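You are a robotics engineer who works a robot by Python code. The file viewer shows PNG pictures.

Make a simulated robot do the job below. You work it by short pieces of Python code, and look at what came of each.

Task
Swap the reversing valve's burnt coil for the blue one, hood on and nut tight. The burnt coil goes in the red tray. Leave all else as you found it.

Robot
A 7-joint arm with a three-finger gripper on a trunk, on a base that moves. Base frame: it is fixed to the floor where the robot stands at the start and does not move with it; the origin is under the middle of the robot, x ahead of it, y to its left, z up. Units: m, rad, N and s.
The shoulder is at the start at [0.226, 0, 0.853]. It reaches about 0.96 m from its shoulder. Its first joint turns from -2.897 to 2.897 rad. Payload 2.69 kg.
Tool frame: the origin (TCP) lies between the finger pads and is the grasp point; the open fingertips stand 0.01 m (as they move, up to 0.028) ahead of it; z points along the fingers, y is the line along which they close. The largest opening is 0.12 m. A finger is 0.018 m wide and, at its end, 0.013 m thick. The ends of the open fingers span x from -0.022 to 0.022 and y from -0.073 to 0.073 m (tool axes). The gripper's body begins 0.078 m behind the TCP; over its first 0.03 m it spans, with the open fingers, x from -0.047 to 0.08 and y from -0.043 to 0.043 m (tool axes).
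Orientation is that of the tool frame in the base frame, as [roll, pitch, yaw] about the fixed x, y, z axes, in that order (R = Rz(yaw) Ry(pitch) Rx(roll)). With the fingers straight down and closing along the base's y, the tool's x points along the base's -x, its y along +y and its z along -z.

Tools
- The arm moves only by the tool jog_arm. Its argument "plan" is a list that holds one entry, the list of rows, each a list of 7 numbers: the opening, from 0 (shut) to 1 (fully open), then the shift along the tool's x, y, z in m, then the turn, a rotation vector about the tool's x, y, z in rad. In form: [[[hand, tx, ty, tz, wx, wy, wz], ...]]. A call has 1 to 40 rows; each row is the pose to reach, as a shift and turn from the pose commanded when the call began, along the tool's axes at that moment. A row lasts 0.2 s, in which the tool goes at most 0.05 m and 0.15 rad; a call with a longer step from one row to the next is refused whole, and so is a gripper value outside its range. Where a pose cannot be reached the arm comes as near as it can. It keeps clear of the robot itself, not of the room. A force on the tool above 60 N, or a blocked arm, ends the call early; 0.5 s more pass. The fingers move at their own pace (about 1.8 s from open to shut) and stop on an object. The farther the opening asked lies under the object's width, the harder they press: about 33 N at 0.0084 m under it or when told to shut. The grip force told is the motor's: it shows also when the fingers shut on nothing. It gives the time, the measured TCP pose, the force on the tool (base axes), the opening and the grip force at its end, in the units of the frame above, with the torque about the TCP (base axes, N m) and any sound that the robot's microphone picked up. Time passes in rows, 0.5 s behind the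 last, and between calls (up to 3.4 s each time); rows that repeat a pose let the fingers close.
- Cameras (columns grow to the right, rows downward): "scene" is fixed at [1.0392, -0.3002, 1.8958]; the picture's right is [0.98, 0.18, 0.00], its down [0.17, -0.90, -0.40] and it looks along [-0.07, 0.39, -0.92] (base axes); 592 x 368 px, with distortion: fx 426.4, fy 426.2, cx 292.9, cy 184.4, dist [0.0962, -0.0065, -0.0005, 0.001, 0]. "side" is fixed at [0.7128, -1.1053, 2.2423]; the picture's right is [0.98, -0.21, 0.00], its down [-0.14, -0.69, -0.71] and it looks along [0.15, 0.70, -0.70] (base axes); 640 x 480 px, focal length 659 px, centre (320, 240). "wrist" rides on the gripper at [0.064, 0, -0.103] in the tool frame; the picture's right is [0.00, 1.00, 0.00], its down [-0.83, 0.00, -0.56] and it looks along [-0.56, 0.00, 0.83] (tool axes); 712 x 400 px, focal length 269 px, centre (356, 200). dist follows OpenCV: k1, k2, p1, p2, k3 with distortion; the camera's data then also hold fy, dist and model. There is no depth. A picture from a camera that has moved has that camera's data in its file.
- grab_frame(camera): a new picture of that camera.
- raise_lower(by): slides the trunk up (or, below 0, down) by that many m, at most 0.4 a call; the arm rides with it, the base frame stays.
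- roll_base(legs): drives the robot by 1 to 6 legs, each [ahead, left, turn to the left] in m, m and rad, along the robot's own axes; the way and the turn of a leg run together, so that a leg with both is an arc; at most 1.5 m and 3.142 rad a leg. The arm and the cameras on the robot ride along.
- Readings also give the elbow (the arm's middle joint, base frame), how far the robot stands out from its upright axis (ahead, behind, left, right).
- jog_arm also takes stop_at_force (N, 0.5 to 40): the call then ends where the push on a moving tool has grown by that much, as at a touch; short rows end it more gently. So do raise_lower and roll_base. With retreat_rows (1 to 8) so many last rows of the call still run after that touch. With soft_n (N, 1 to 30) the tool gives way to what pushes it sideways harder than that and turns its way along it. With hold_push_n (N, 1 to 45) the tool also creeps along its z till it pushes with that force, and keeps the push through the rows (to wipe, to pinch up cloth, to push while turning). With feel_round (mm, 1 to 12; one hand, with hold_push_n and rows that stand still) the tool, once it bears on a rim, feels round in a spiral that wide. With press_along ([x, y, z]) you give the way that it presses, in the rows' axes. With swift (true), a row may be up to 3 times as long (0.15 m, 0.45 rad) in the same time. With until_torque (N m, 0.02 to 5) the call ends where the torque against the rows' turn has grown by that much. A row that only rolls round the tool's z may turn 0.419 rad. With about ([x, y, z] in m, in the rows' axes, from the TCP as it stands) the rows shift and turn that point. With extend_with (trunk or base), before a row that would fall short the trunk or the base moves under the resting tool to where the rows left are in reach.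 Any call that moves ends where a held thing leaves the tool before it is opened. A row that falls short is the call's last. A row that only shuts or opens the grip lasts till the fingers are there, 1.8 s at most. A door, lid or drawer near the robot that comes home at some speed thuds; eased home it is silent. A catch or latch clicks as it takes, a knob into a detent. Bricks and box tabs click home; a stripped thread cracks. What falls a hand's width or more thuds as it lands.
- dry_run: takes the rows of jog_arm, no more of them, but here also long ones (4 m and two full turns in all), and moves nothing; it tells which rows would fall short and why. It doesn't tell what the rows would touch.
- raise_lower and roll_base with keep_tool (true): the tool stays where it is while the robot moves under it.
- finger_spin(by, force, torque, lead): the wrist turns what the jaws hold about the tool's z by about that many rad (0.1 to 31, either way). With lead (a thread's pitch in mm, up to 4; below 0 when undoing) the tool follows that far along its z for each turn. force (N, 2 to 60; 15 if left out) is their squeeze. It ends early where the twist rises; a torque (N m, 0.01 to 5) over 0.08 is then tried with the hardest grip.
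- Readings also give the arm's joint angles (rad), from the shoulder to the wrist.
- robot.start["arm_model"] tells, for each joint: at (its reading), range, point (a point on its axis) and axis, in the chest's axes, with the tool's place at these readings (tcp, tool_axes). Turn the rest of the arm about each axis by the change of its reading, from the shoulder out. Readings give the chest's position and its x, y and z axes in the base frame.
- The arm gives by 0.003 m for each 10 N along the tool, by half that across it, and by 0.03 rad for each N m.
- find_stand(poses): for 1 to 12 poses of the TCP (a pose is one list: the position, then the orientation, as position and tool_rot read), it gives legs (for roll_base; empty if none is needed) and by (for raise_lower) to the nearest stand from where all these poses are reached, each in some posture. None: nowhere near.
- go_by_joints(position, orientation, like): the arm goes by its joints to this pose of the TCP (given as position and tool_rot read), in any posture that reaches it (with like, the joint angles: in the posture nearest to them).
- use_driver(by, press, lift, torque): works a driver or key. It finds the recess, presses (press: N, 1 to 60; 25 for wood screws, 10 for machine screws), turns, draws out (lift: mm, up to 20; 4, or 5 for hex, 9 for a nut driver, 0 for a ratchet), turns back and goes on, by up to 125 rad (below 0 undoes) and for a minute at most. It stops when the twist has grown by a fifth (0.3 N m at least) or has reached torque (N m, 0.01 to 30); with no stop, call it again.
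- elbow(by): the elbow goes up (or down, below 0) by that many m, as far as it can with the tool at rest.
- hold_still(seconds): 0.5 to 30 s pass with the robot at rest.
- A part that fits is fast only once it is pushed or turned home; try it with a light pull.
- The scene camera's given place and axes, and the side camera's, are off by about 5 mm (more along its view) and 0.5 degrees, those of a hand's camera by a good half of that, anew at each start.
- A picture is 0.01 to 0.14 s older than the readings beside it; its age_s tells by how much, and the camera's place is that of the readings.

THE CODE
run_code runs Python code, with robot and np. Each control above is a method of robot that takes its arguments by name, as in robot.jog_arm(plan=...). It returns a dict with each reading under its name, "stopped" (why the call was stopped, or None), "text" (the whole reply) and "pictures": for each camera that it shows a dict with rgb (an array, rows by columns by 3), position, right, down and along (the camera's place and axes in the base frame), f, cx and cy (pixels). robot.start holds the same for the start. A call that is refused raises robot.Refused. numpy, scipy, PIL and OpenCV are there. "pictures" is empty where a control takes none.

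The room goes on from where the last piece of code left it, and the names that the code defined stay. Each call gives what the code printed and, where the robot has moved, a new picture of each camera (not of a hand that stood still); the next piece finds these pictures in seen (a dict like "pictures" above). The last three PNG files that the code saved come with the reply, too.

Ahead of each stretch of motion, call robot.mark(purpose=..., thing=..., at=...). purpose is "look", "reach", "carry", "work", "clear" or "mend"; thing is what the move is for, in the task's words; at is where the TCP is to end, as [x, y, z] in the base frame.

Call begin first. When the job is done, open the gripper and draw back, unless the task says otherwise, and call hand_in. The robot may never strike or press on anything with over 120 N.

Request:
begin()

```text
The code runs in /workdir/runs/start0.
time: 0.0
position: [0.4941, -0.0597, 1.0088]
tool_rot: [3.141, -0.001, 3.141]
force: [-0.9, -0.7, -0.3]
moment: [0.03, 0.01, 0.02]
finger_gap: 0.1203
grasp_force: 0.1
joint angles: [-1.038, 2.133, 0.738, 1.892, 0.681, 2.011, 1.824]
elbow: [0.3921, 0.2371, 1.0669]
trunk travel left (down, up): [-0.43, 0.183]
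robot x, y, heading: [-0.0039, -0.0018, -0.002]
stands out: [0.541, 0.306, 0.306, 0.306]
chest position: [0.126, 0.0002, 0.8539]
chest axes: [[1.0, 0.0, 0.0], [0.0, 1.0, 0.0], [0.0, 0.0, 1.0]]
at 0 s; pictures: scene, wrist, side
```

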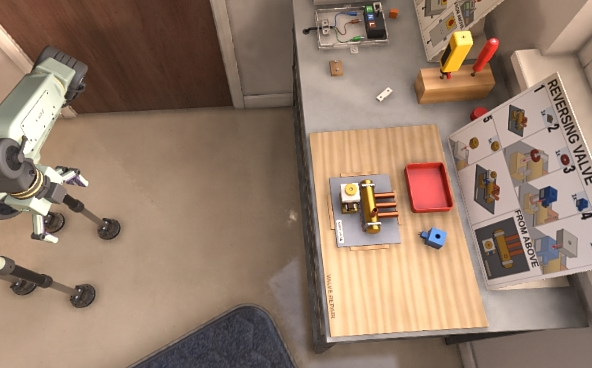

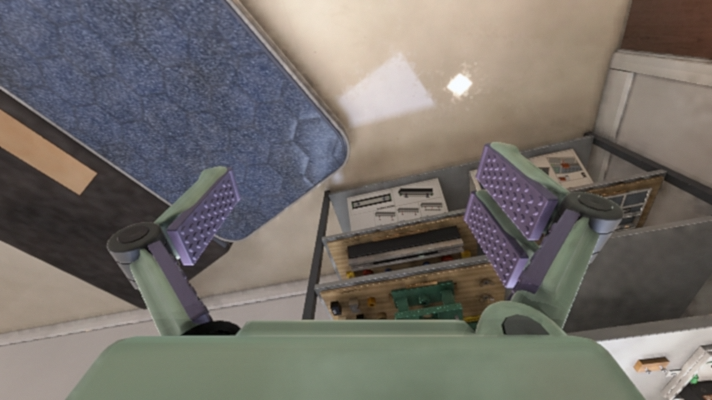

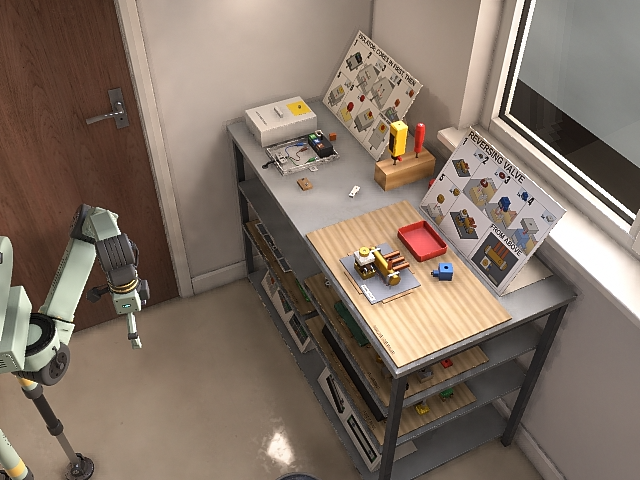

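```python
from PIL import Image
import cv2, os
print(robot.start.keys())
P=robot.start['pictures']
for k,v in P.items():
    print(k,{a:(b if a!='rgb' else b.shape) for a,b in v.items()})
def crop(img,box,s,name):
    x0,y0,x1,y1=box
    im=Image.fromarray(img[y0:y1,x0:x1]).resize(((x1-x0)*s,(y1-y0)*s),Image.BICUBIC)
    im.save(name)
crop(P['scene']['rgb'],(440,60,592,300),5,'a.png')
crop(P['scene']['rgb'],(320,150,460,265),8,'b.png')
crop(P['side']['rgb'],(330,110,580,320),5,'c.png')
print(robot.start['arm_model'])
print(robot.start['text'])
```

```text
dict_keys(['stopped', 'text', 'time', 'position', 'tool_rot', 'force', 'moment', 'finger_gap', 'grasp_force', 'joint angles', 'elbow', 'trunk travel left (down, up)', 'robot x, y, heading', 'stands out', 'chest position', 'chest axes', 'pictures', 'arm_model'])
scene {'position': array([ 1.0392, -0.3002,  1.8958]), 'right': array([0.9836, 0.1806, 0.    ]), 'down': array([ 0.1656, -0.9018, -0.3993]), 'along': array([-0.0721,  0.3927, -0.9168]), 'f': 426.4, 'cx': 292.9, 'cy': 184.4, 'fy': 426.2, 'dist': array([ 0.0962, -0.0065, -0.0005,  0.001 ,  0.    ]), 'model': 'radial', 'age_s': 0.03, 'rgb': (368, 592, 3)}
wrist {'position': array([ 0.428 , -0.0597,  1.1126]), 'right': array([-0.0047,  1.    ,  0.001 ]), 'down': array([0.8314, 0.0034, 0.5556]), 'along': array([ 0.5556,  0.0035, -0.8314]), 'f': 268.8, 'cx': 356.0, 'cy': 200.0, 'age_s': 0.047, 'rgb': (400, 712, 3)}
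side {'position': array([ 0.7128, -1.1053,  2.2423]), 'right': array([ 0.9786, -0.206 ,  0.    ]), 'down': array([-0.1448, -0.6878, -0.7114]), 'along': array([ 0.1465,  0.6961, -0.7028]), 'f': 659.4, 'cx': 320.0, 'cy': 240.0, 'age_s': 0.035, 'rgb': (480, 640, 3)}
{'at': [-1.03934, 2.13209, 0.7388, 1.89264, 0.68138, 2.00992, 1.82335], 'range': [[-2.86234, 2.86234], [-1.15192, 2.16421], [-2.56563, 2.56563], [0.03491, 2.56563], [-2.86234, 2.86234], [-2.00713, 2.00713], [-3.00197, 3.00197]], 'point': [[0.1, 0.0, 0.1], [0.1, 0.0, 0.0], [0.1463, 0.0788, 0.0575], [0.2679, 0.2387, 0.2137], [0.3125, 0.1546, 0.2875], [0.3678, -0.06, 0.3916], [0.3678, -0.06, 0.3216]], 'axis': [[0.0, 0.0, -1.0], [0.862, -0.5068, 0.0], [0.4291, 0.7298, 0.5323], [0.819, -0.0657, -0.57], [0.2257, -0.8764, 0.4253], [0.9684, 0.2494, 0.0001], [0.0001, -0.0002, -1.0]], 'slides': [False, False, False, False, False, False, False], 'tcp': [0.3678, -0.06, 0.1562], 'tool_axes': [[-1.0, 0.0005, -0.0001], [0.0005, 1.0, -0.0002], [0.0001, -0.0002, -1.0]]}
time: 0.0
position: [0.4941, -0.0597, 1.0088]
tool_rot: [3.141, -0.001, 3.141]
force: [-0.9, -0.7, -0.3]
moment: [0.03, 0.01, 0.02]
finger_gap: 0.1203
grasp_force: 0.1
joint angles: [-1.038, 2.133, 0.738, 1.892, 0.681, 2.011, 1.824]
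elbow: [0.3921, 0.2371, 1.0669]
trunk travel left (down, up): [-0.43, 0.183]
robot x, y, heading: [-0.0039, -0.0018, -0.002]
stands out: [0.541, 0.306, 0.306, 0.306]
chest position: [0.126, 0.0002, 0.8539]
chest axes: [[1.0, 0.0, 0.0], [0.0, 1.0, 0.0], [0.0, 0.0, 1.0]]
at 0 s; pictures: a.png, b.png, c.png
```

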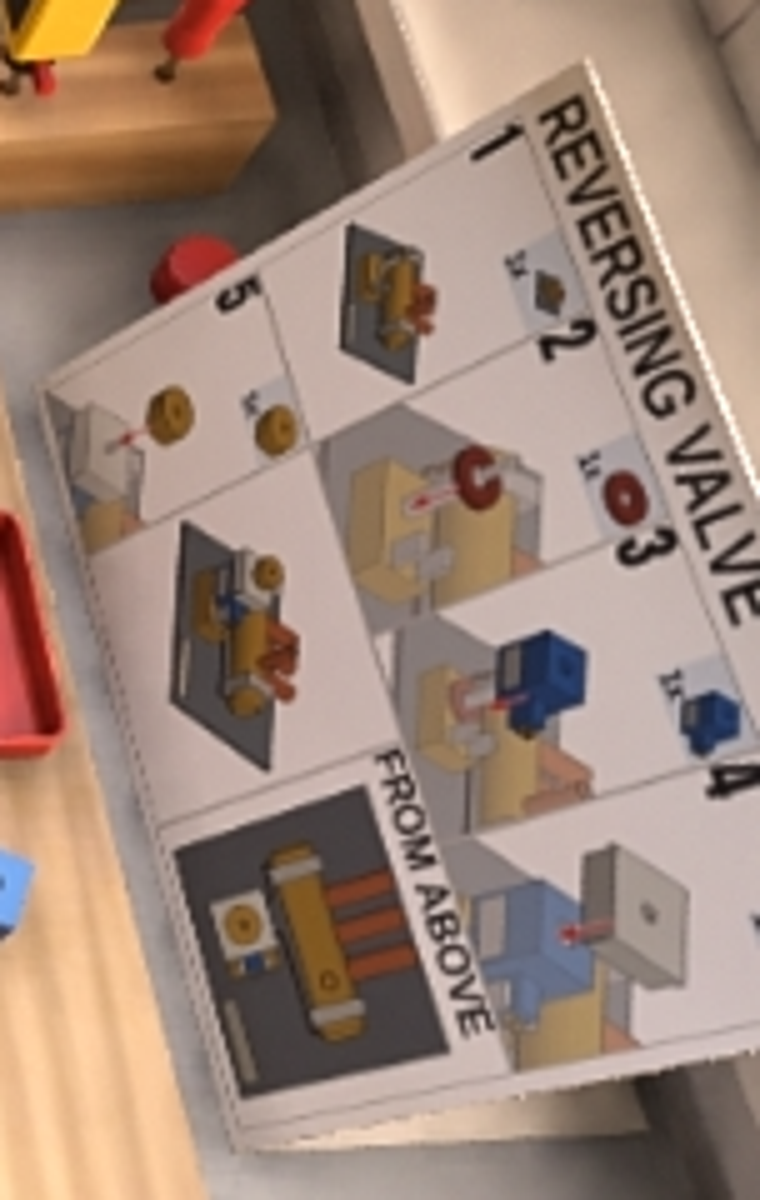

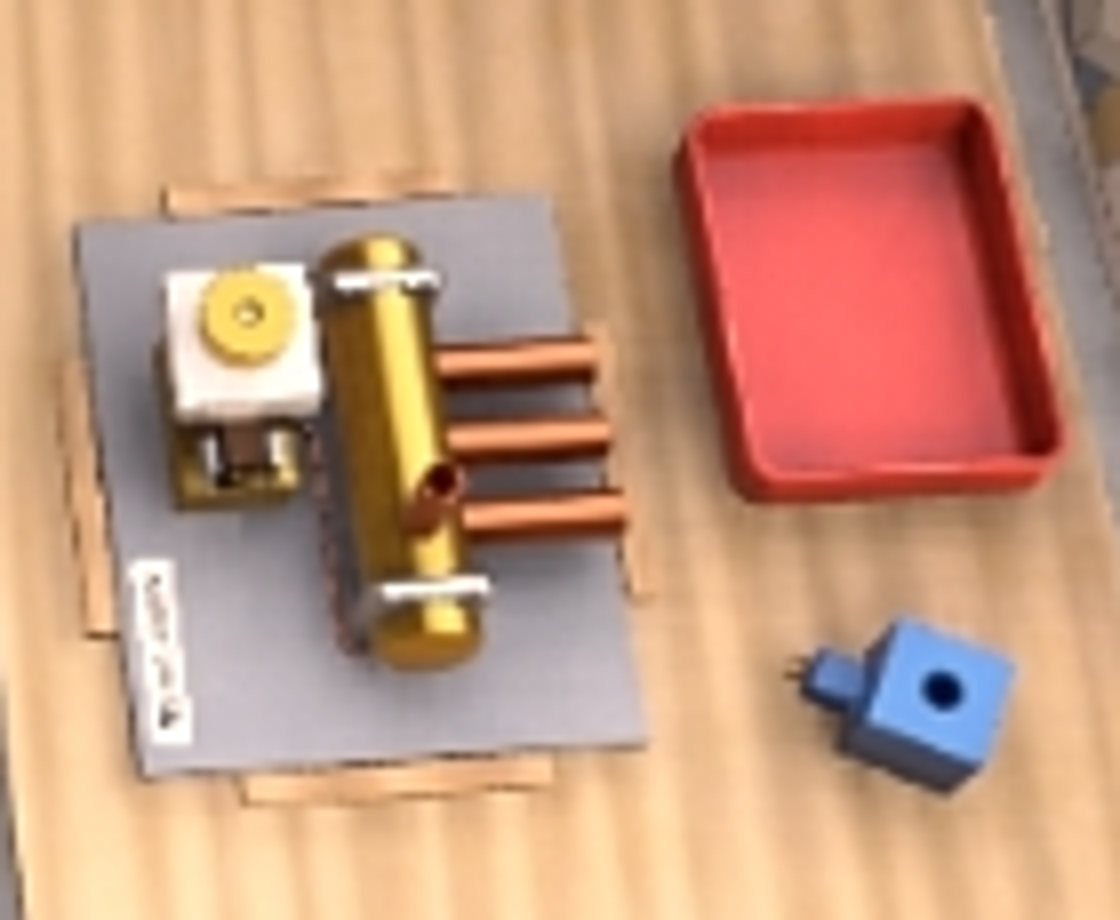

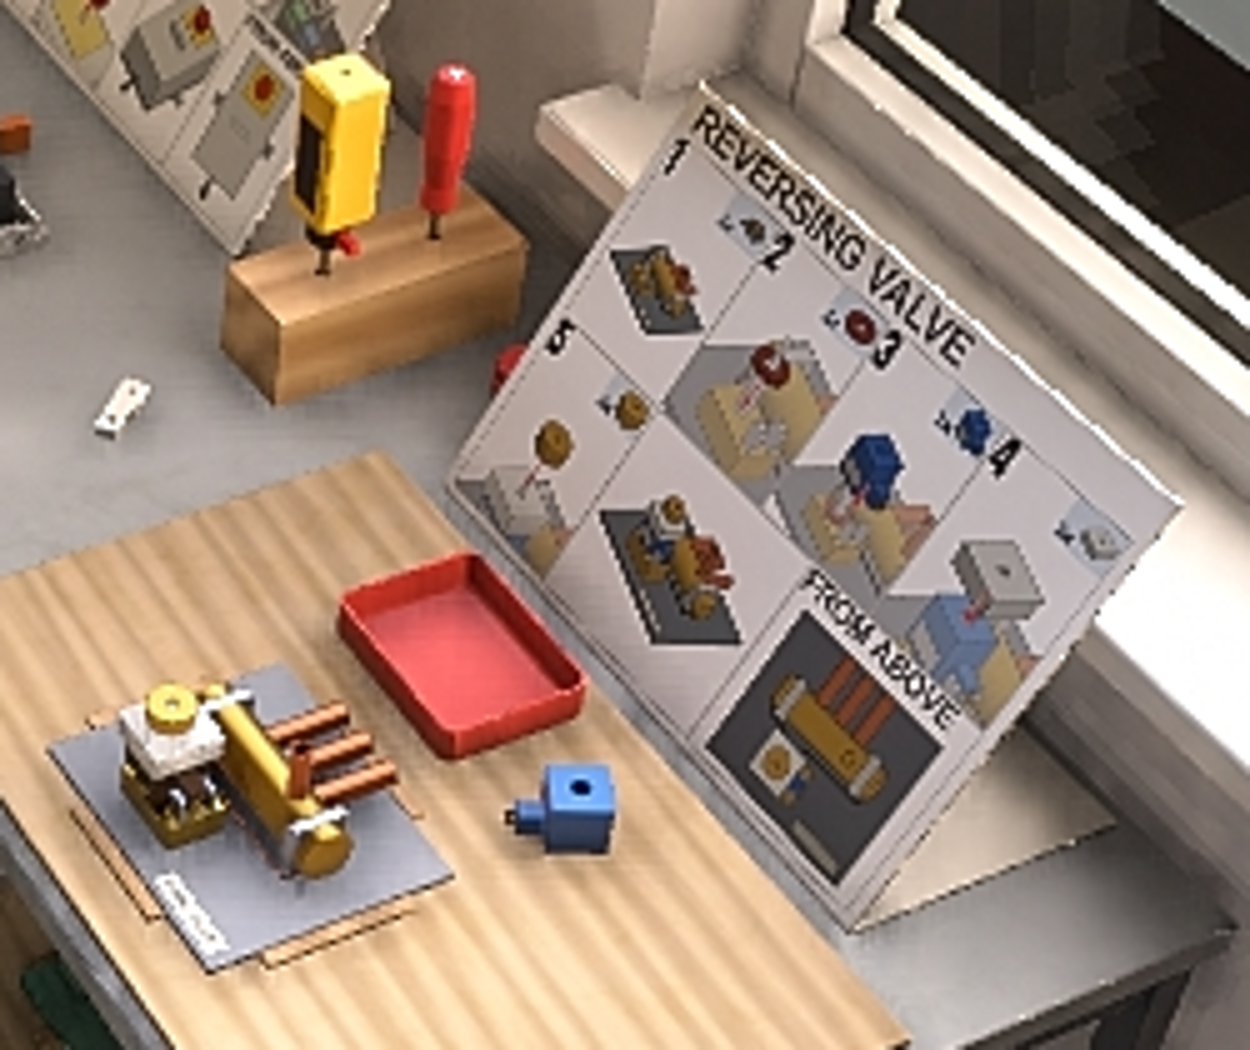

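```python
from scipy.spatial.transform import Rotation as Rot
def avg(cam,n=8):
    L=[robot.grab_frame(camera=cam)['pictures'][cam] for i in range(n)]
    d=dict(L[-1]); d['rgb']=np.clip(np.mean([l['rgb'].astype(float) for l in L],0)+.5,0,255).astype(np.uint8)
    return d
def ray(c,u,v):
    fx=c['f']; fy=c.get('fy',fx)
    if 'dist' in c:
        K=np.array([[fx,0,c['cx']],[0,fy,c['cy']],[0,0,1]])
        x,y=cv2.undistortPoints(np.array([[[u,v]]],float),K,np.array(c['dist']))[0,0]
    else:
        x,y=(u-c['cx'])/fx,(v-c['cy'])/fy
    d=x*np.array(c['right'])+y*np.array(c['down'])+np.array(c['along'])
    return np.array(c['position']),d/np.linalg.norm(d)
def proj(c,p):
    p=np.array(p,float)-c['position']
    x=p@c['right'];y=p@c['down'];z=p@c['along']
    x=x/z;y=y/z
    if 'dist' in c:
        k1,k2,p1,p2,k3=c['dist']; r2=x*x+y*y
        k=1+k1*r2+k2*r2**2+k3*r2**3
        x,y=x*k+2*p1*x*y+p2*(r2+2*x*x), y*k+p1*(r2+2*y*y)+2*p2*x*y
    return np.stack([c['cx']+c['f']*x,c['cy']+c.get('fy',c['f'])*y],-1)
def onz(c,u,v,z):
    o,d=ray(c,u,v); return o+d*(z-o[2])/d[2]
def tri(*obs):
    A=np.zeros((3,3));b=np.zeros(3);rs=[]
    for c,u,v in obs:
        o,d=ray(c,u,v);M=np.eye(3)-np.outer(d,d);A+=M;b+=M@o;rs.append((o,M))
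    p=np.linalg.solve(A,b)
    return p,[round(float(np.linalg.norm(M@(p-o))),4) for o,M in rs]
from PIL import ImageDraw
def crop(img,box,s,name,grid=10,pts=None,gamma=1):
    x0,y0,x1,y1=box
    a=img[y0:y1,x0:x1]
    if gamma!=1: a=(255*(a/255.)**gamma).astype(np.uint8)
    im=Image.fromarray(a).resize(((x1-x0)*s,(y1-y0)*s),Image.LANCZOS)
    d=ImageDraw.Draw(im)
    if grid:
        for x in range((x0//grid+1)*grid,x1,grid):
            X=(x-x0+.5)*s; d.line([(X,0),(X,8)],fill=(0,255,0)); d.text((X+2,8),str(x),fill=(0,255,0))
        for y in range((y0//grid+1)*grid,y1,grid):
            Y=(y-y0+.5)*s; d.line([(0,Y),(8,Y)],fill=(0,255,0)); d.text((10,Y-5),str(y),fill=(0,255,0))
    if pts is not None:
        for u,v in pts:
            X=(u-x0+.5)*s;Y=(v-y0+.5)*s
            d.line([(X-4,Y),(X+4,Y)],fill=(255,0,255));d.line([(X,Y-4),(X,Y+4)],fill=(255,0,255))
    im.save(name)
S0=avg('scene');D0=avg('side');W0=avg('wrist')
crop(S0['rgb'],(325,160,410,255),12,'a.png')
crop(D0['rgb'],(335,235,430,310),12,'b.png')
crop(D0['rgb'],(390,210,470,290),12,'c.png')
r=robot.grab_frame(camera='scene'); print(r['text'])
```

```text
taken
at 0 s; pictures: a.png, b.png, c.png
```

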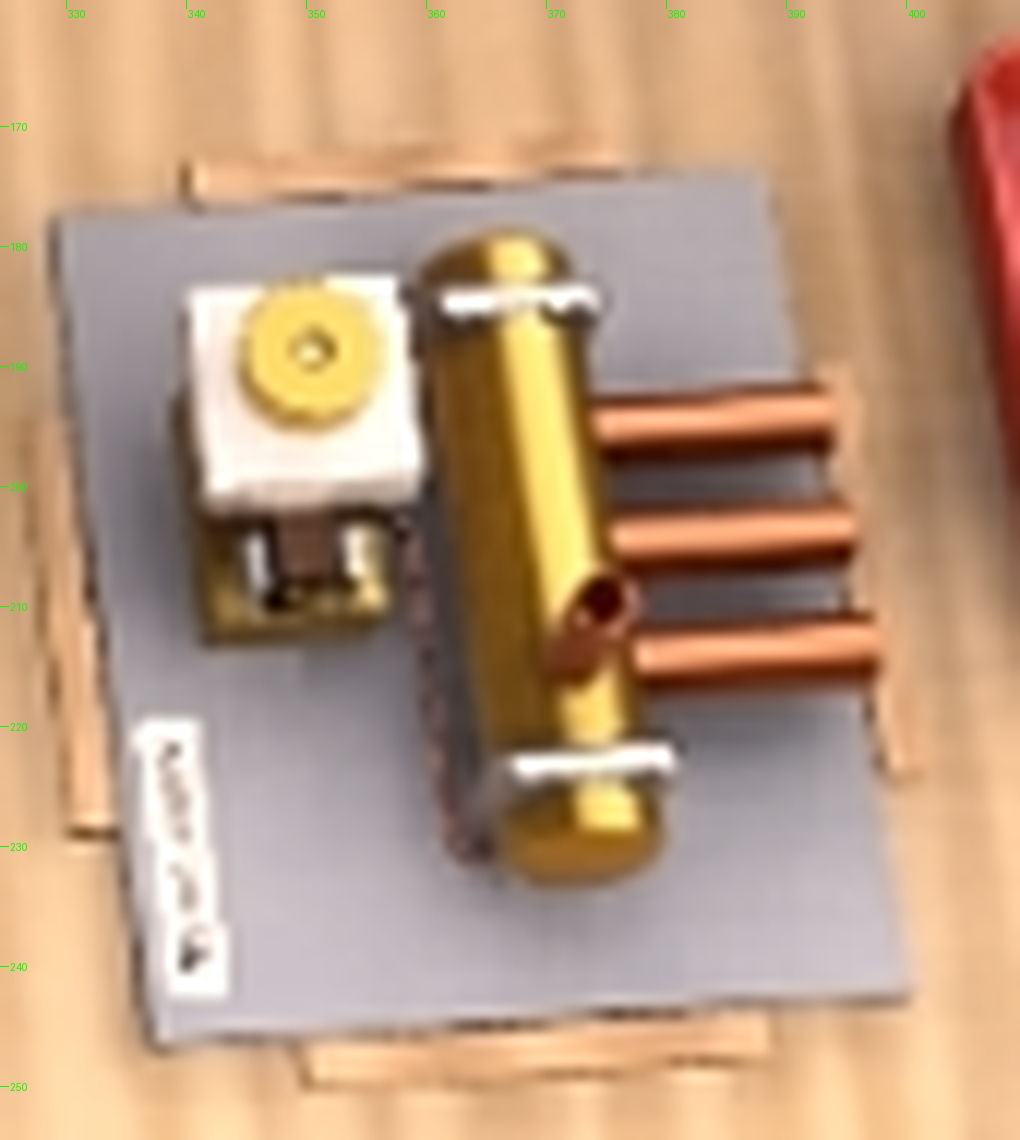

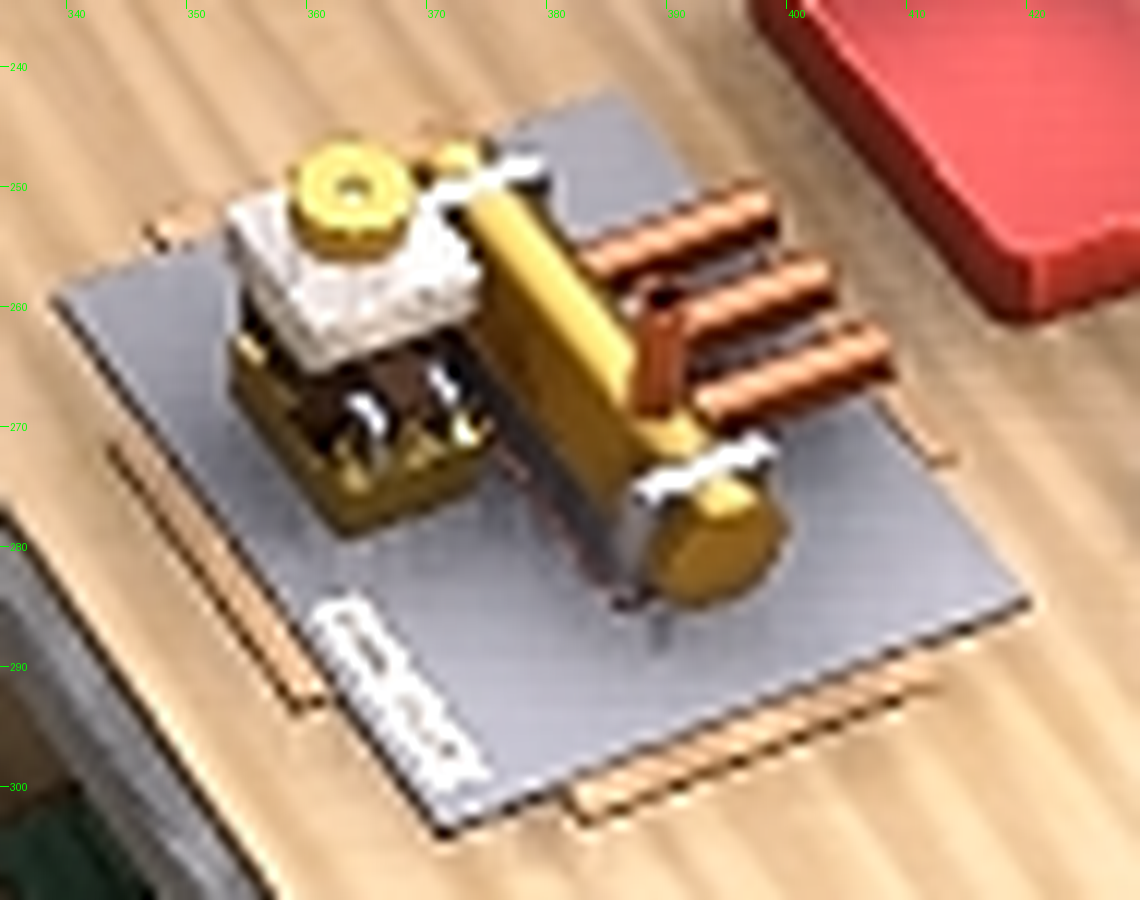

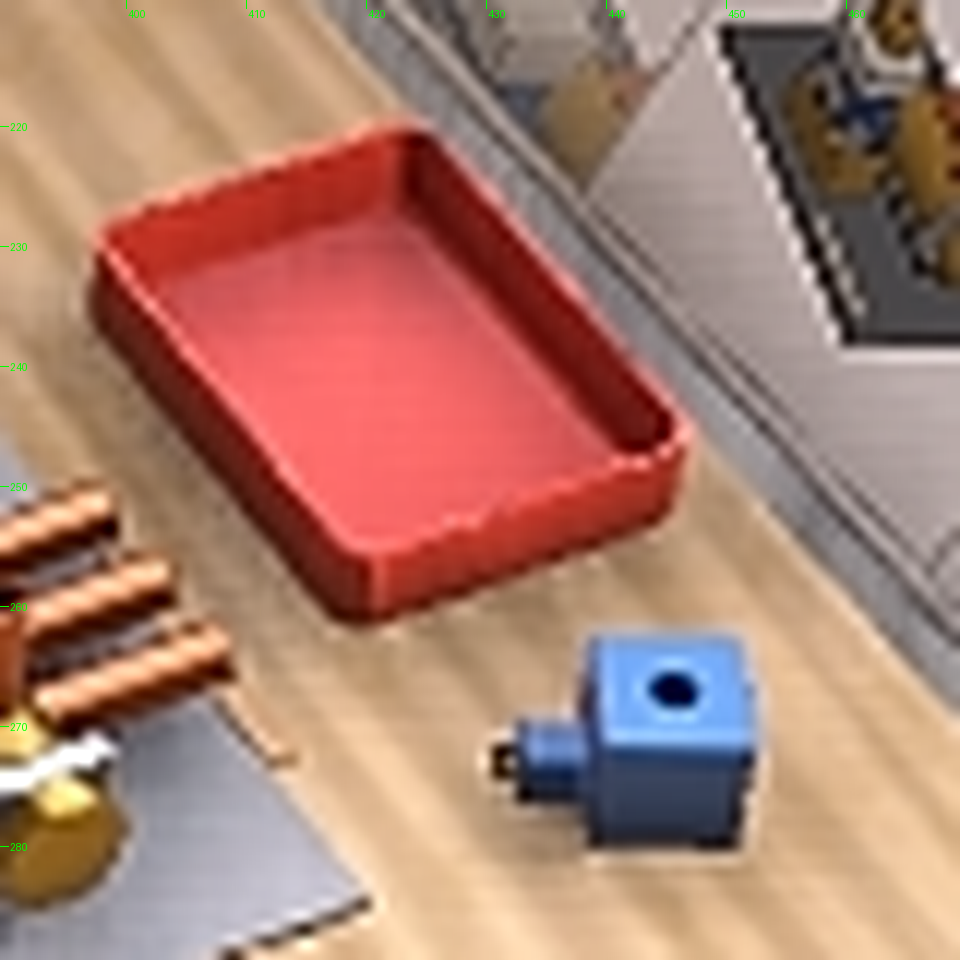

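```python
np.set_printoptions(precision=4,suppress=True)
crop(S0['rgb'],(395,150,465,260),10,'a.png')
pts={'nut':((350.5,188.5),(363.8,250.0)),
'plateFL':((329,177.5),(339,259.3)),
'plateFR':((337.5,246),(371.3,303.5)),
'plateBR':((400.3,242),(420.3,284.3)),
'plateBL':((388,174),(386,241.7)),
'bluehole':((437.3,236),(445.6,267)),
'pipe':((374.7,209.5),(389.3,259)),
'hoodFR':((342,200.5),(360.5,262)),
'hoodFL':((340.3,183.7),(353.5,251.5)),
'hoodBR':((359.3,199),(374.5,257)),
}
for k,(a,b) in pts.items():
    print(k,*tri((S0,*a),(D0,*b)))
crop(S0['rgb'],(280,100,500,360),4,'b.png',grid=20)
crop(D0['rgb'],(290,180,590,400),4,'c.png',grid=20)
```

```text
nut [1.1014 0.1308 0.9277] [0.0035, 0.0035]
plateFL [1.0461 0.192  0.8391] [0.0033, 0.0033]
plateFR [1.0943 0.005  0.8451] [0.0038, 0.0038]
plateBR [1.2473 0.0434 0.8472] [0.0037, 0.0037]
plateBL [1.1998 0.2271 0.8469] [0.004, 0.004]
bluehole [1.3262 0.0646 0.8794] [0.0045, 0.0045]
pipe [1.1654 0.0902 0.9194] [0.0045, 0.0045]
hoodFR [1.0856 0.1022 0.9119] [0.0038, 0.0038]
hoodFL [1.0759 0.1464 0.9114] [0.0032, 0.0032]
hoodBR [1.1279 0.1133 0.9121] [0.0028, 0.0028]
at 0 s; pictures: a.png, b.png, c.png
```

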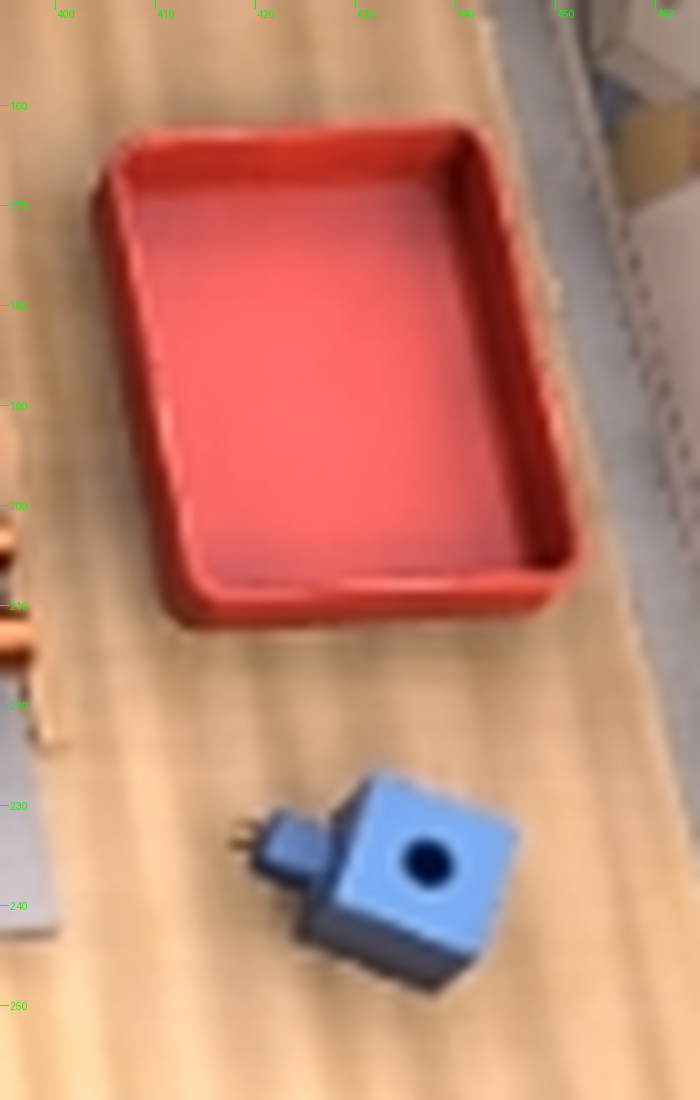

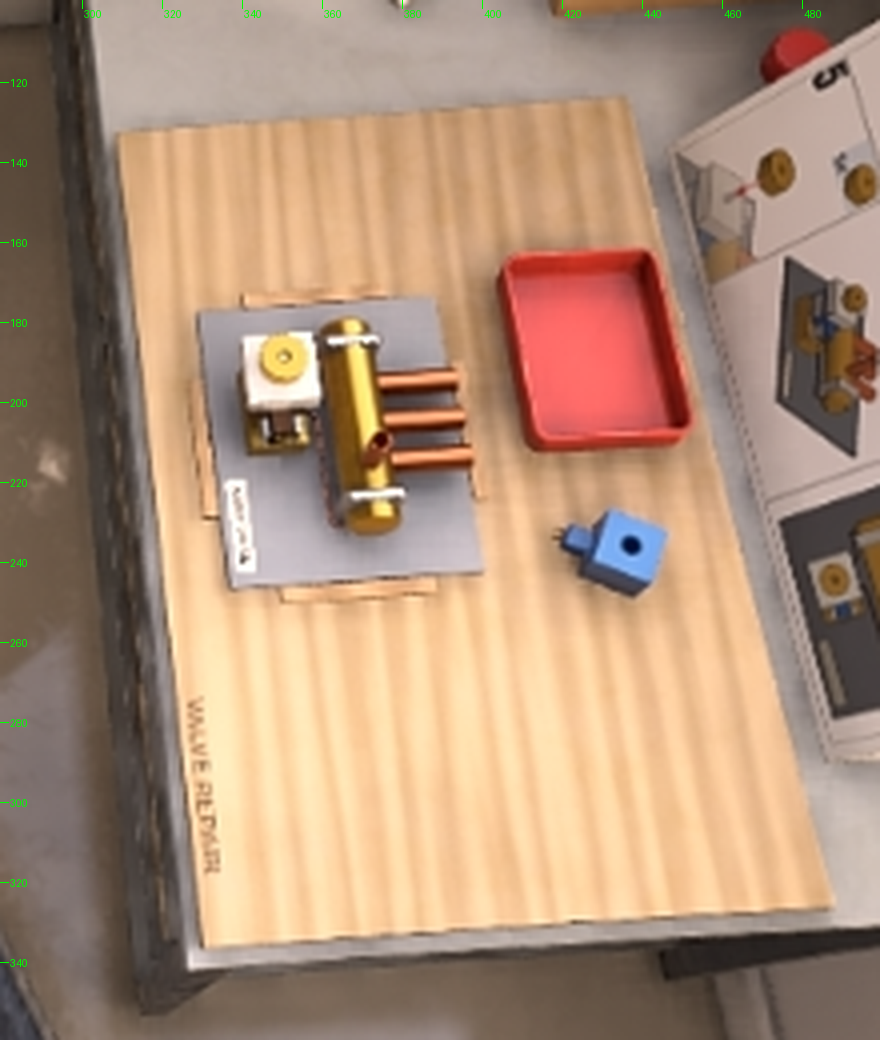

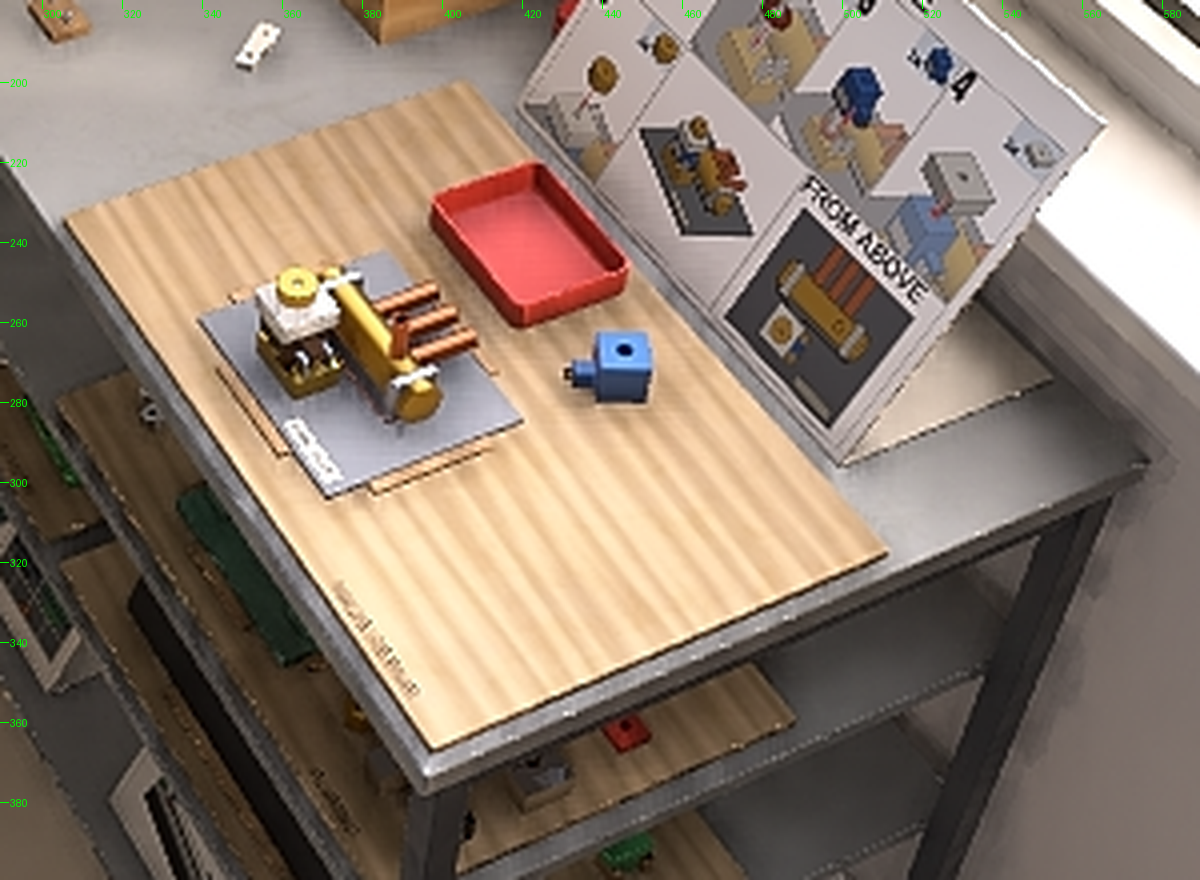

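```python
pts={'boardFL':((309,132.7),(305.5,233.7)),
'boardFR':((330.3,336),(398,366.3)),
'boardBR':((487.5,326),(511.3,317.3)),
'boardBL':((436,123.5),(405.5,199.3)),
'cardBL':((447,137),(418.7,205.5)),
'cardBR':((487,289.5),(499.5,295.3)),
'cardTL':((557,72),(470,125.5)),
'trayFL':((406,164),(397.5,230)),
'trayFR':((414.5,208.5),(420,255.5)),
'trayBR':((451.5,206),(446.5,246.5)),
'trayBL':((442,162.3),(424,219.7)),
'blue1':((432.5,226.3),(438.8,262.3)),
'blue2':((446.5,232.3),(451.5,262.3)),
'blue3':((442,245),(452.3,271.5)),
'blue4':((427.8,238.5),(439.3,271.5)),
}
for k,(a,b) in pts.items():
    print(k,*tri((S0,*a),(D0,*b)))
import inspect
print([m for m in dir(robot) if not m.startswith('_')])
```

```text
boardFL [0.97   0.3225 0.8353] [0.0023, 0.0023]
boardFR [ 1.1064 -0.2082  0.8464] [0.0037, 0.0037]
boardBR [ 1.4536 -0.1169  0.8441] [0.0051, 0.0051]
boardBL [1.321  0.4186 0.8306] [0.0035, 0.0035]
cardBL [1.3518 0.3763 0.8351] [0.0037, 0.0037]
cardBR [ 1.4566 -0.0322  0.8374] [0.005, 0.005]
cardTL [1.493  0.4079 1.1026] [0.0039, 0.0039]
trayFL [1.2437 0.2602 0.8562] [0.0029, 0.0029]
trayFR [1.271  0.1294 0.8719] [0.0031, 0.0031]
trayBR [1.3631 0.1568 0.8631] [0.0035, 0.0035]
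trayBL [1.3324 0.2752 0.8687] [0.0038, 0.0038]
blue1 [1.3147 0.0887 0.8762] [0.0044, 0.0044]
blue2 [1.3475 0.0775 0.8809] [0.0039, 0.0039]
blue3 [1.3379 0.0435 0.8806] [0.0042, 0.0042]
blue4 [1.3053 0.0558 0.8746] [0.0047, 0.0047]
['Refused', 'start']
at 0 s; pictures: none, as the robot has not moved
```

```python
print(tri((S0,252,304),(W0,346,152)))
print(tri((S0,252,304),(D0,298,474)))
for uv in [(252,304),(135,367),(297,367),(110,229),(83,295),(53,222),(22,283)]:
    print(uv,onz(S0,*uv,0.0))
for uv in [(346,152),(235,0),(235,240),(0,90)]:
    print(uv,onz(W0,*uv,0.0))
crop(S0['rgb'],(0,30,330,368),3,'a.png',grid=20)
crop(W0['rgb'],(90,120,290,340),5,'b.png',grid=20)
crop(W0['rgb'],(440,120,640,340),5,'c.png',grid=20)
```

```text
(array([ 0.8386, -0.0932,  0.1753]), [0.0011, 0.0011])
(array([ 0.8427, -0.092 ,  0.1423]), [0.0085, 0.0085])
(252, 304) [ 0.8185 -0.0709  0.    ]
(135, 367) [ 0.4131 -0.3852  0.    ]
(297, 367) [ 1.0512 -0.2754  0.    ]
(110, 229) [0.1089 0.1423 0.    ]
(83, 295) [ 0.1038 -0.155   0.    ]
(53, 222) [-0.1499  0.1308  0.    ]
(22, 283) [-0.1623 -0.1476  0.    ]
(346, 152) [ 0.9149 -0.1007  0.    ]
(235, 0) [ 0.3736 -0.461   0.    ]
(235, 240) [ 1.44   -0.7223  0.    ]
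(0, 90) [ 0.6606 -1.4475  0.    ]
at 0 s; pictures: a.png, b.png, c.png
```

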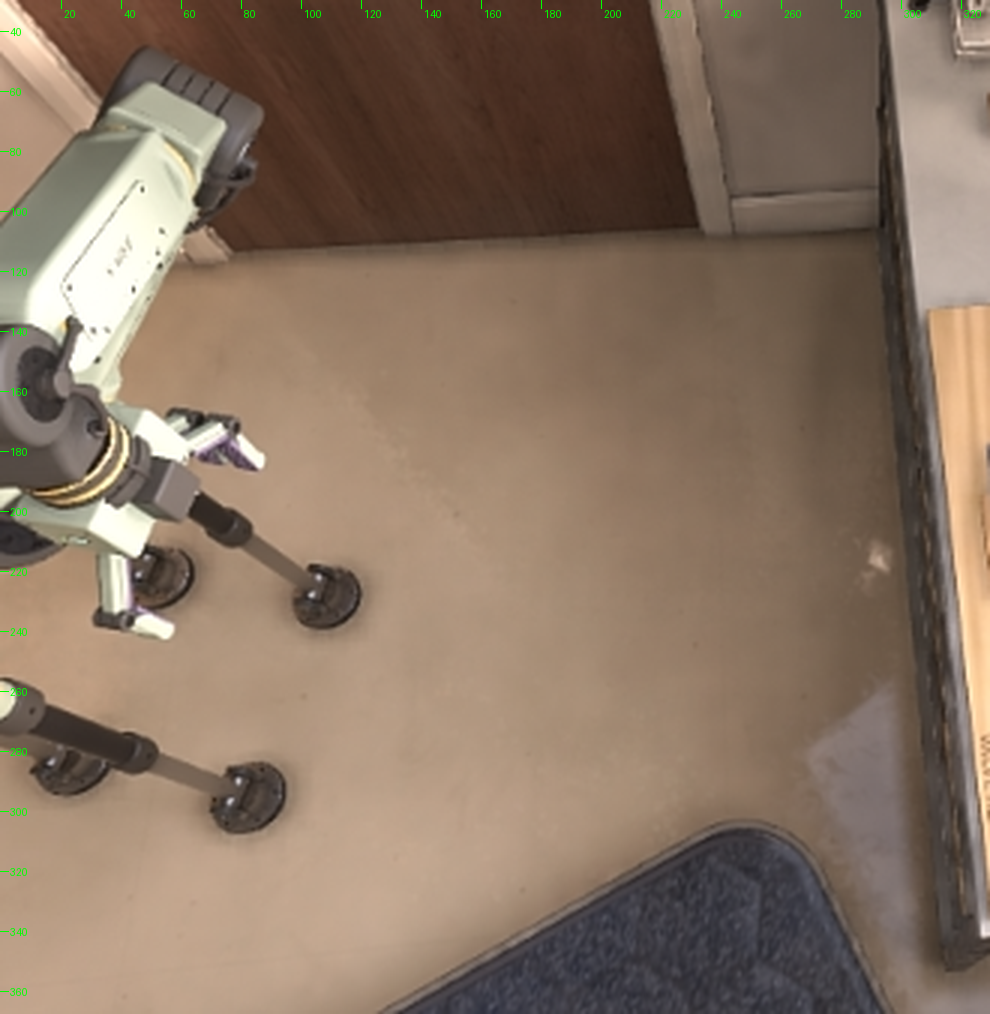

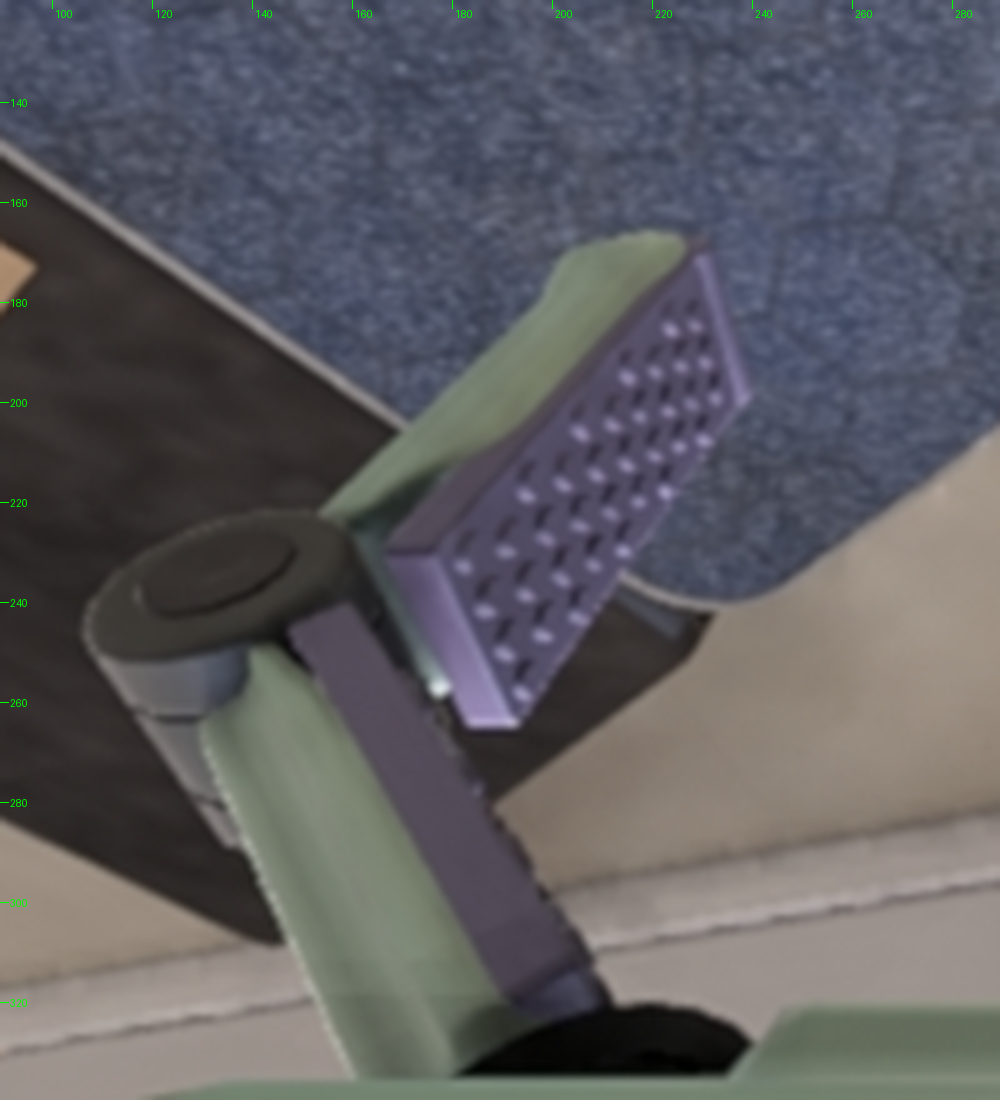

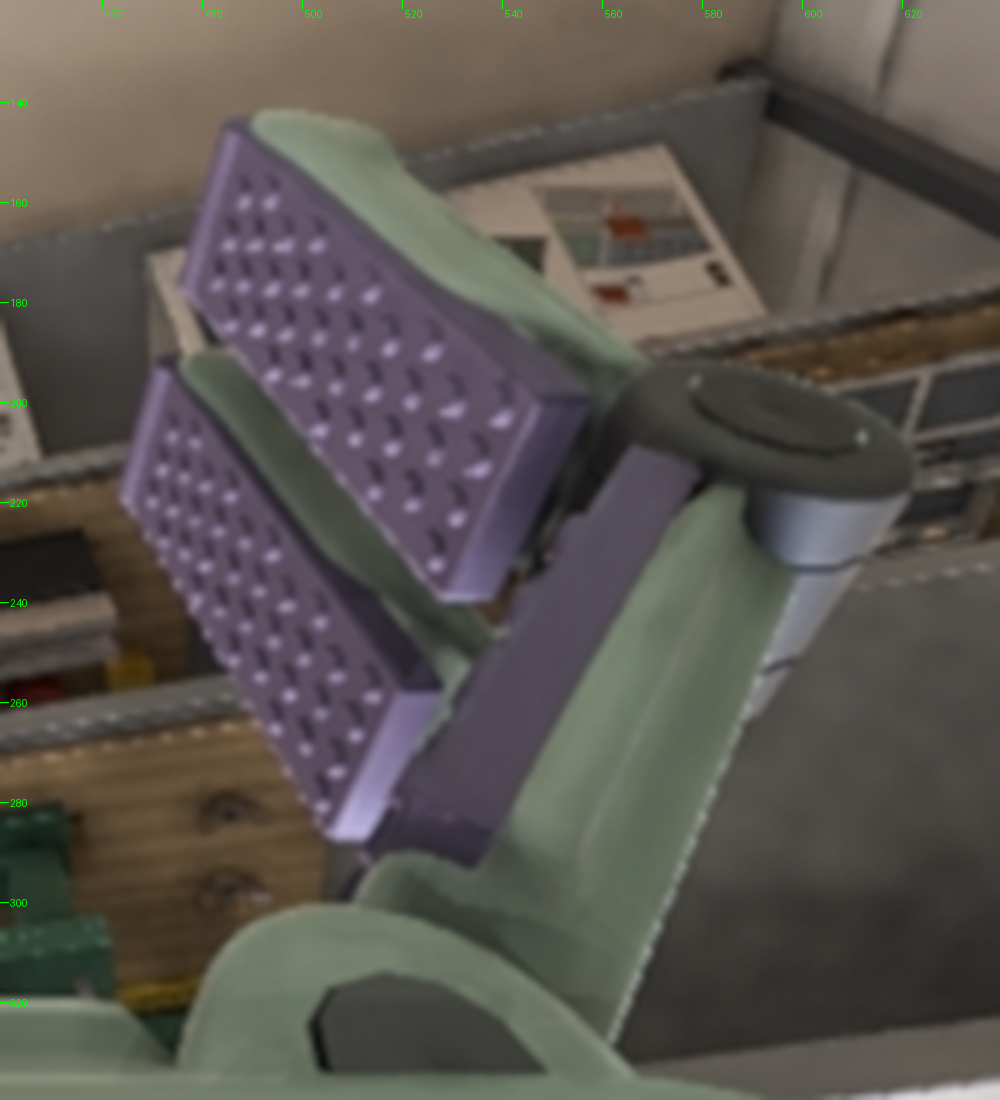

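```python
for z in (0.1,0.175,0.25):
    print(z,[onz(S0,*uv,z)[:2] for uv in [(240,305),(127,367),(270,315),(297,367)]],[onz(W0,*uv,z)[:2] for uv in [(340,133),(228,0)]])
def Rtool(yaw,pitch=0):  # yaw: 0 = default (tool x along -X)
    return Rot.from_euler('z',yaw).as_matrix()@np.diag([-1.,1,-1])
def rpy(R): return Rot.from_matrix(R).as_euler('xyz')
H=np.radians(14.4)
poses=[[1.101,0.131,0.95,*rpy(Rtool(H))],[1.101,0.131,1.05,*rpy(Rtool(H+np.pi/2))],[1.326,0.065,0.88,*rpy(Rtool(-0.33))],[1.30,0.205,0.89,*rpy(Rtool(H+np.pi/2))],[1.15,-0.06,0.87,*rpy(Rtool(H))]]
print(robot.find_stand(poses=[[float(x) for x in p] for p in poses]))
# finger geometry at full opening, tool frame
Rw=Rot.from_euler('xyz',robot.start['tool_rot']).as_matrix();pw=np.array(robot.start['position'])
def intool(c,u,v,y,Rw,pw):
    o,d=ray(c,u,v);o=Rw.T@(o-pw);d=Rw.T@d
    return o+d*(y-o[1])/d[1]
for uv in [(231,168),(239.5,199),(177.5,230),(193.5,264.5)]: print(intool(W0,*uv,-0.06,Rw,pw))
for uv in [(485,144),(476,177),(471.5,192),(464,219),(547.5,199),(528,239.5),(519.5,258),(506,287)]: print(intool(W0,*uv,0.06,Rw,pw))
```

```text
0.1 [array([ 0.7831, -0.0953]), array([ 0.4168, -0.3854]), array([ 0.9108, -0.1115]), array([ 1.0505, -0.2767])] [array([ 0.792 , -0.1191]), array([ 0.3786, -0.4461])]
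0.175 [array([ 0.7938, -0.1039]), array([ 0.4428, -0.3819]), array([ 0.9161, -0.1194]), array([ 1.0501, -0.2777])] [array([ 0.765 , -0.1147]), array([ 0.3822, -0.4175])]
0.25 [array([ 0.8045, -0.1124]), array([ 0.4688, -0.3783]), array([ 0.9215, -0.1273]), array([ 1.0496, -0.2787])] [array([ 0.7381, -0.1103]), array([ 0.3859, -0.3889])]
{'stopped': None, 'text': 'legs: [[0.525, 0.15, 0.0]]\nby: 0.1', 'legs': [[0.525, 0.15, 0.0]], 'by': 0.1, 'pictures': {}}
[ 0.0065 -0.06    0.0128]
[-0.0113 -0.06    0.0125]
[ 0.0069 -0.06   -0.0338]
[-0.0097 -0.06   -0.034 ]
[0.0189 0.06   0.014 ]
[0.0017 0.06   0.0135]
[-0.0071  0.06    0.0136]
[-0.0245  0.06    0.0133]
[ 0.0202  0.06   -0.034 ]
[ 0.0033  0.06   -0.034 ]
[-0.0055  0.06   -0.0342]
[-0.0214  0.06   -0.0344]
at 0 s; pictures: scene, wrist, side
```

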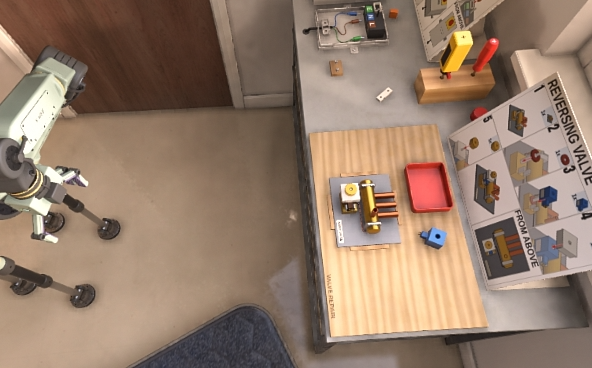

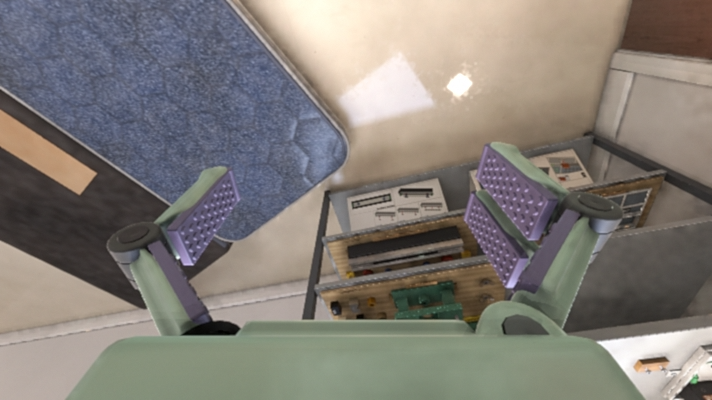

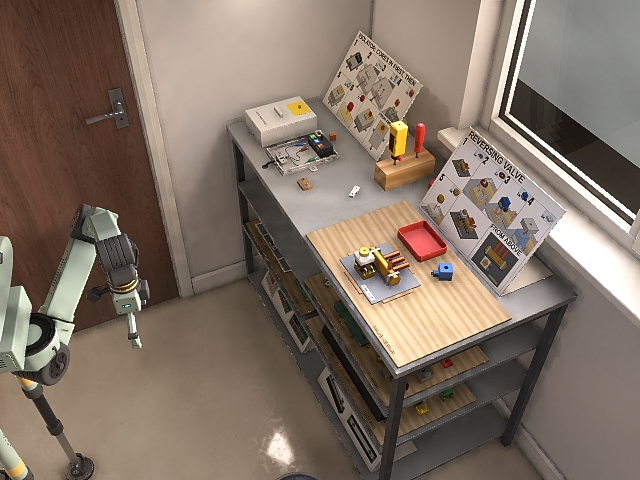

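```python
LOG=[]
def keep(r):
    global last
    last=r; LOG.append({k:v for k,v in r.items() if k!='pictures'}); return r
robot.mark(purpose='reach',thing='nut on the reversing valve',at=[1.01,0.08,1.13])
r=keep(robot.raise_lower(by=0.12)); print(r['text'])
r=keep(robot.roll_base(legs=[[0.515,0.14,0.0]])); print(r['text'])
```

```text
time: 2.0
position: [0.4943, -0.0597, 1.1284]
tool_rot: [3.141, -0.001, 3.141]
force: [-0.4, 0.5, -0.3]
moment: [-0.02, 0.0, 0.0]
finger_gap: 0.1203
grasp_force: 0.1
joint angles: [-1.04, 2.133, 0.74, 1.892, 0.681, 2.009, 1.824]
elbow: [0.3922, 0.2373, 1.1862]
trunk travel left (down, up): [-0.55, 0.063]
robot x, y, heading: [-0.0039, -0.0018, -0.002]
stands out: [0.541, 0.306, 0.306, 0.306]
chest position: [0.1254, -0.0004, 0.9721]
chest axes: [[1.0, 0.0, -0.0002], [0.0, 1.0, 0.0], [0.0002, 0.0, 1.0]]
time: 5.3
position: [1.0163, 0.0831, 1.129]
tool_rot: [3.141, -0.001, -3.139]
force: [-0.5, -0.2, -0.4]
moment: [0.0, -0.02, 0.0]
finger_gap: 0.1203
grasp_force: 0.0
joint angles: [-1.04, 2.135, 0.738, 1.89, 0.681, 2.009, 1.826]
elbow: [0.9162, 0.3796, 1.185]
trunk travel left (down, up): [-0.55, 0.064]
robot x, y, heading: [0.5247, 0.1419, 0.007]
stands out: [0.54, 0.306, 0.306, 0.306]
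chest position: [0.6493, 0.1413, 0.9713]
chest axes: [[1.0, 0.0046, 0.0004], [-0.0046, 1.0, 0.0001], [-0.0004, -0.0001, 1.0]]
at 5 s; pictures: scene, wrist, side
```

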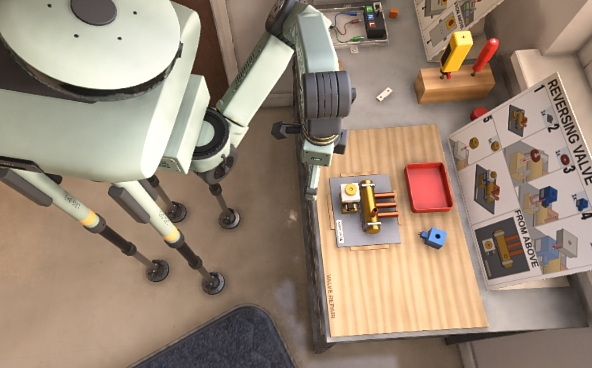

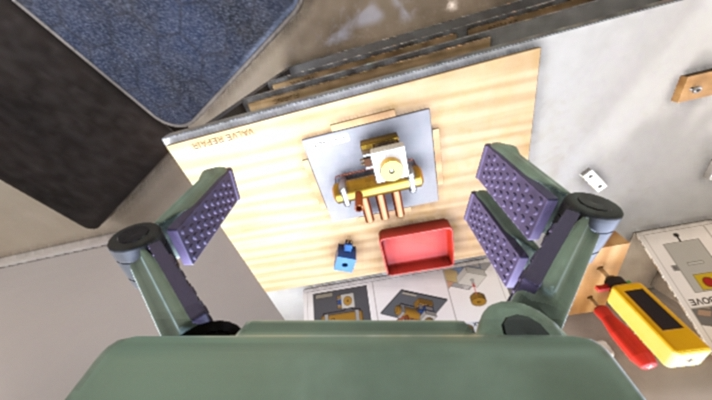

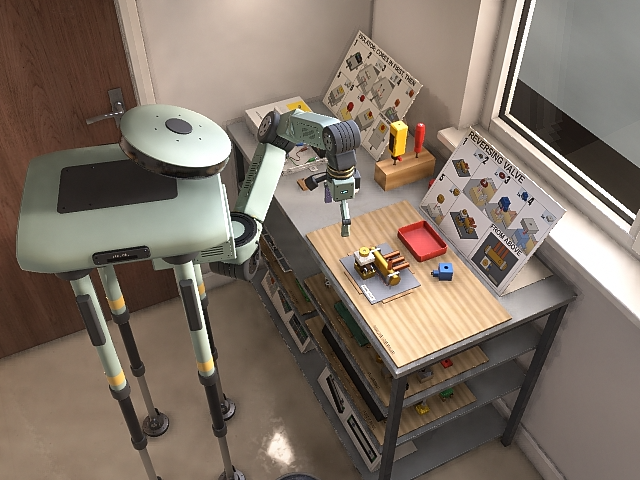

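```python
def snap(cam='wrist',n=6):
    L=[robot.grab_frame(camera=cam) for i in range(n)]
    d=dict(L[-1]['pictures'][cam]); d['rgb']=np.clip(np.mean([l['pictures'][cam]['rgb'].astype(float) for l in L],0)+.5,0,255).astype(np.uint8)
    d['p']=np.array(last['position']); d['R']=Rot.from_euler('xyz',last['tool_rot']).as_matrix(); d['gap']=last['finger_gap']
    return d
W1=snap()
print({k:v for k,v in W1.items() if k!='rgb'})
crop(W1['rgb'],(295,100,445,230),8,'a.png',gamma=1.5)
crop(W1['rgb'],(320,210,470,290),8,'b.png',gamma=1.5)
print(last['position'],last['tool_rot'])
```

```text
{'position': array([0.9516, 0.0834, 1.2329]), 'right': array([-0.0083,  1.    ,  0.0005]), 'down': array([0.8311, 0.0065, 0.5561]), 'along': array([ 0.5561,  0.0049, -0.8312]), 'f': 268.8, 'cx': 356.0, 'cy': 200.0, 'age_s': 0.042, 'p': array([1.0163, 0.0831, 1.129 ]), 'R': array([[-1.    , -0.0026, -0.001 ],
       [-0.0026,  1.    ,  0.0006],
       [ 0.001 ,  0.0006, -1.    ]]), 'gap': 0.1203}
[1.0163, 0.0831, 1.129] [3.141, -0.001, -3.139]
at 5 s; pictures: a.png, b.png
```

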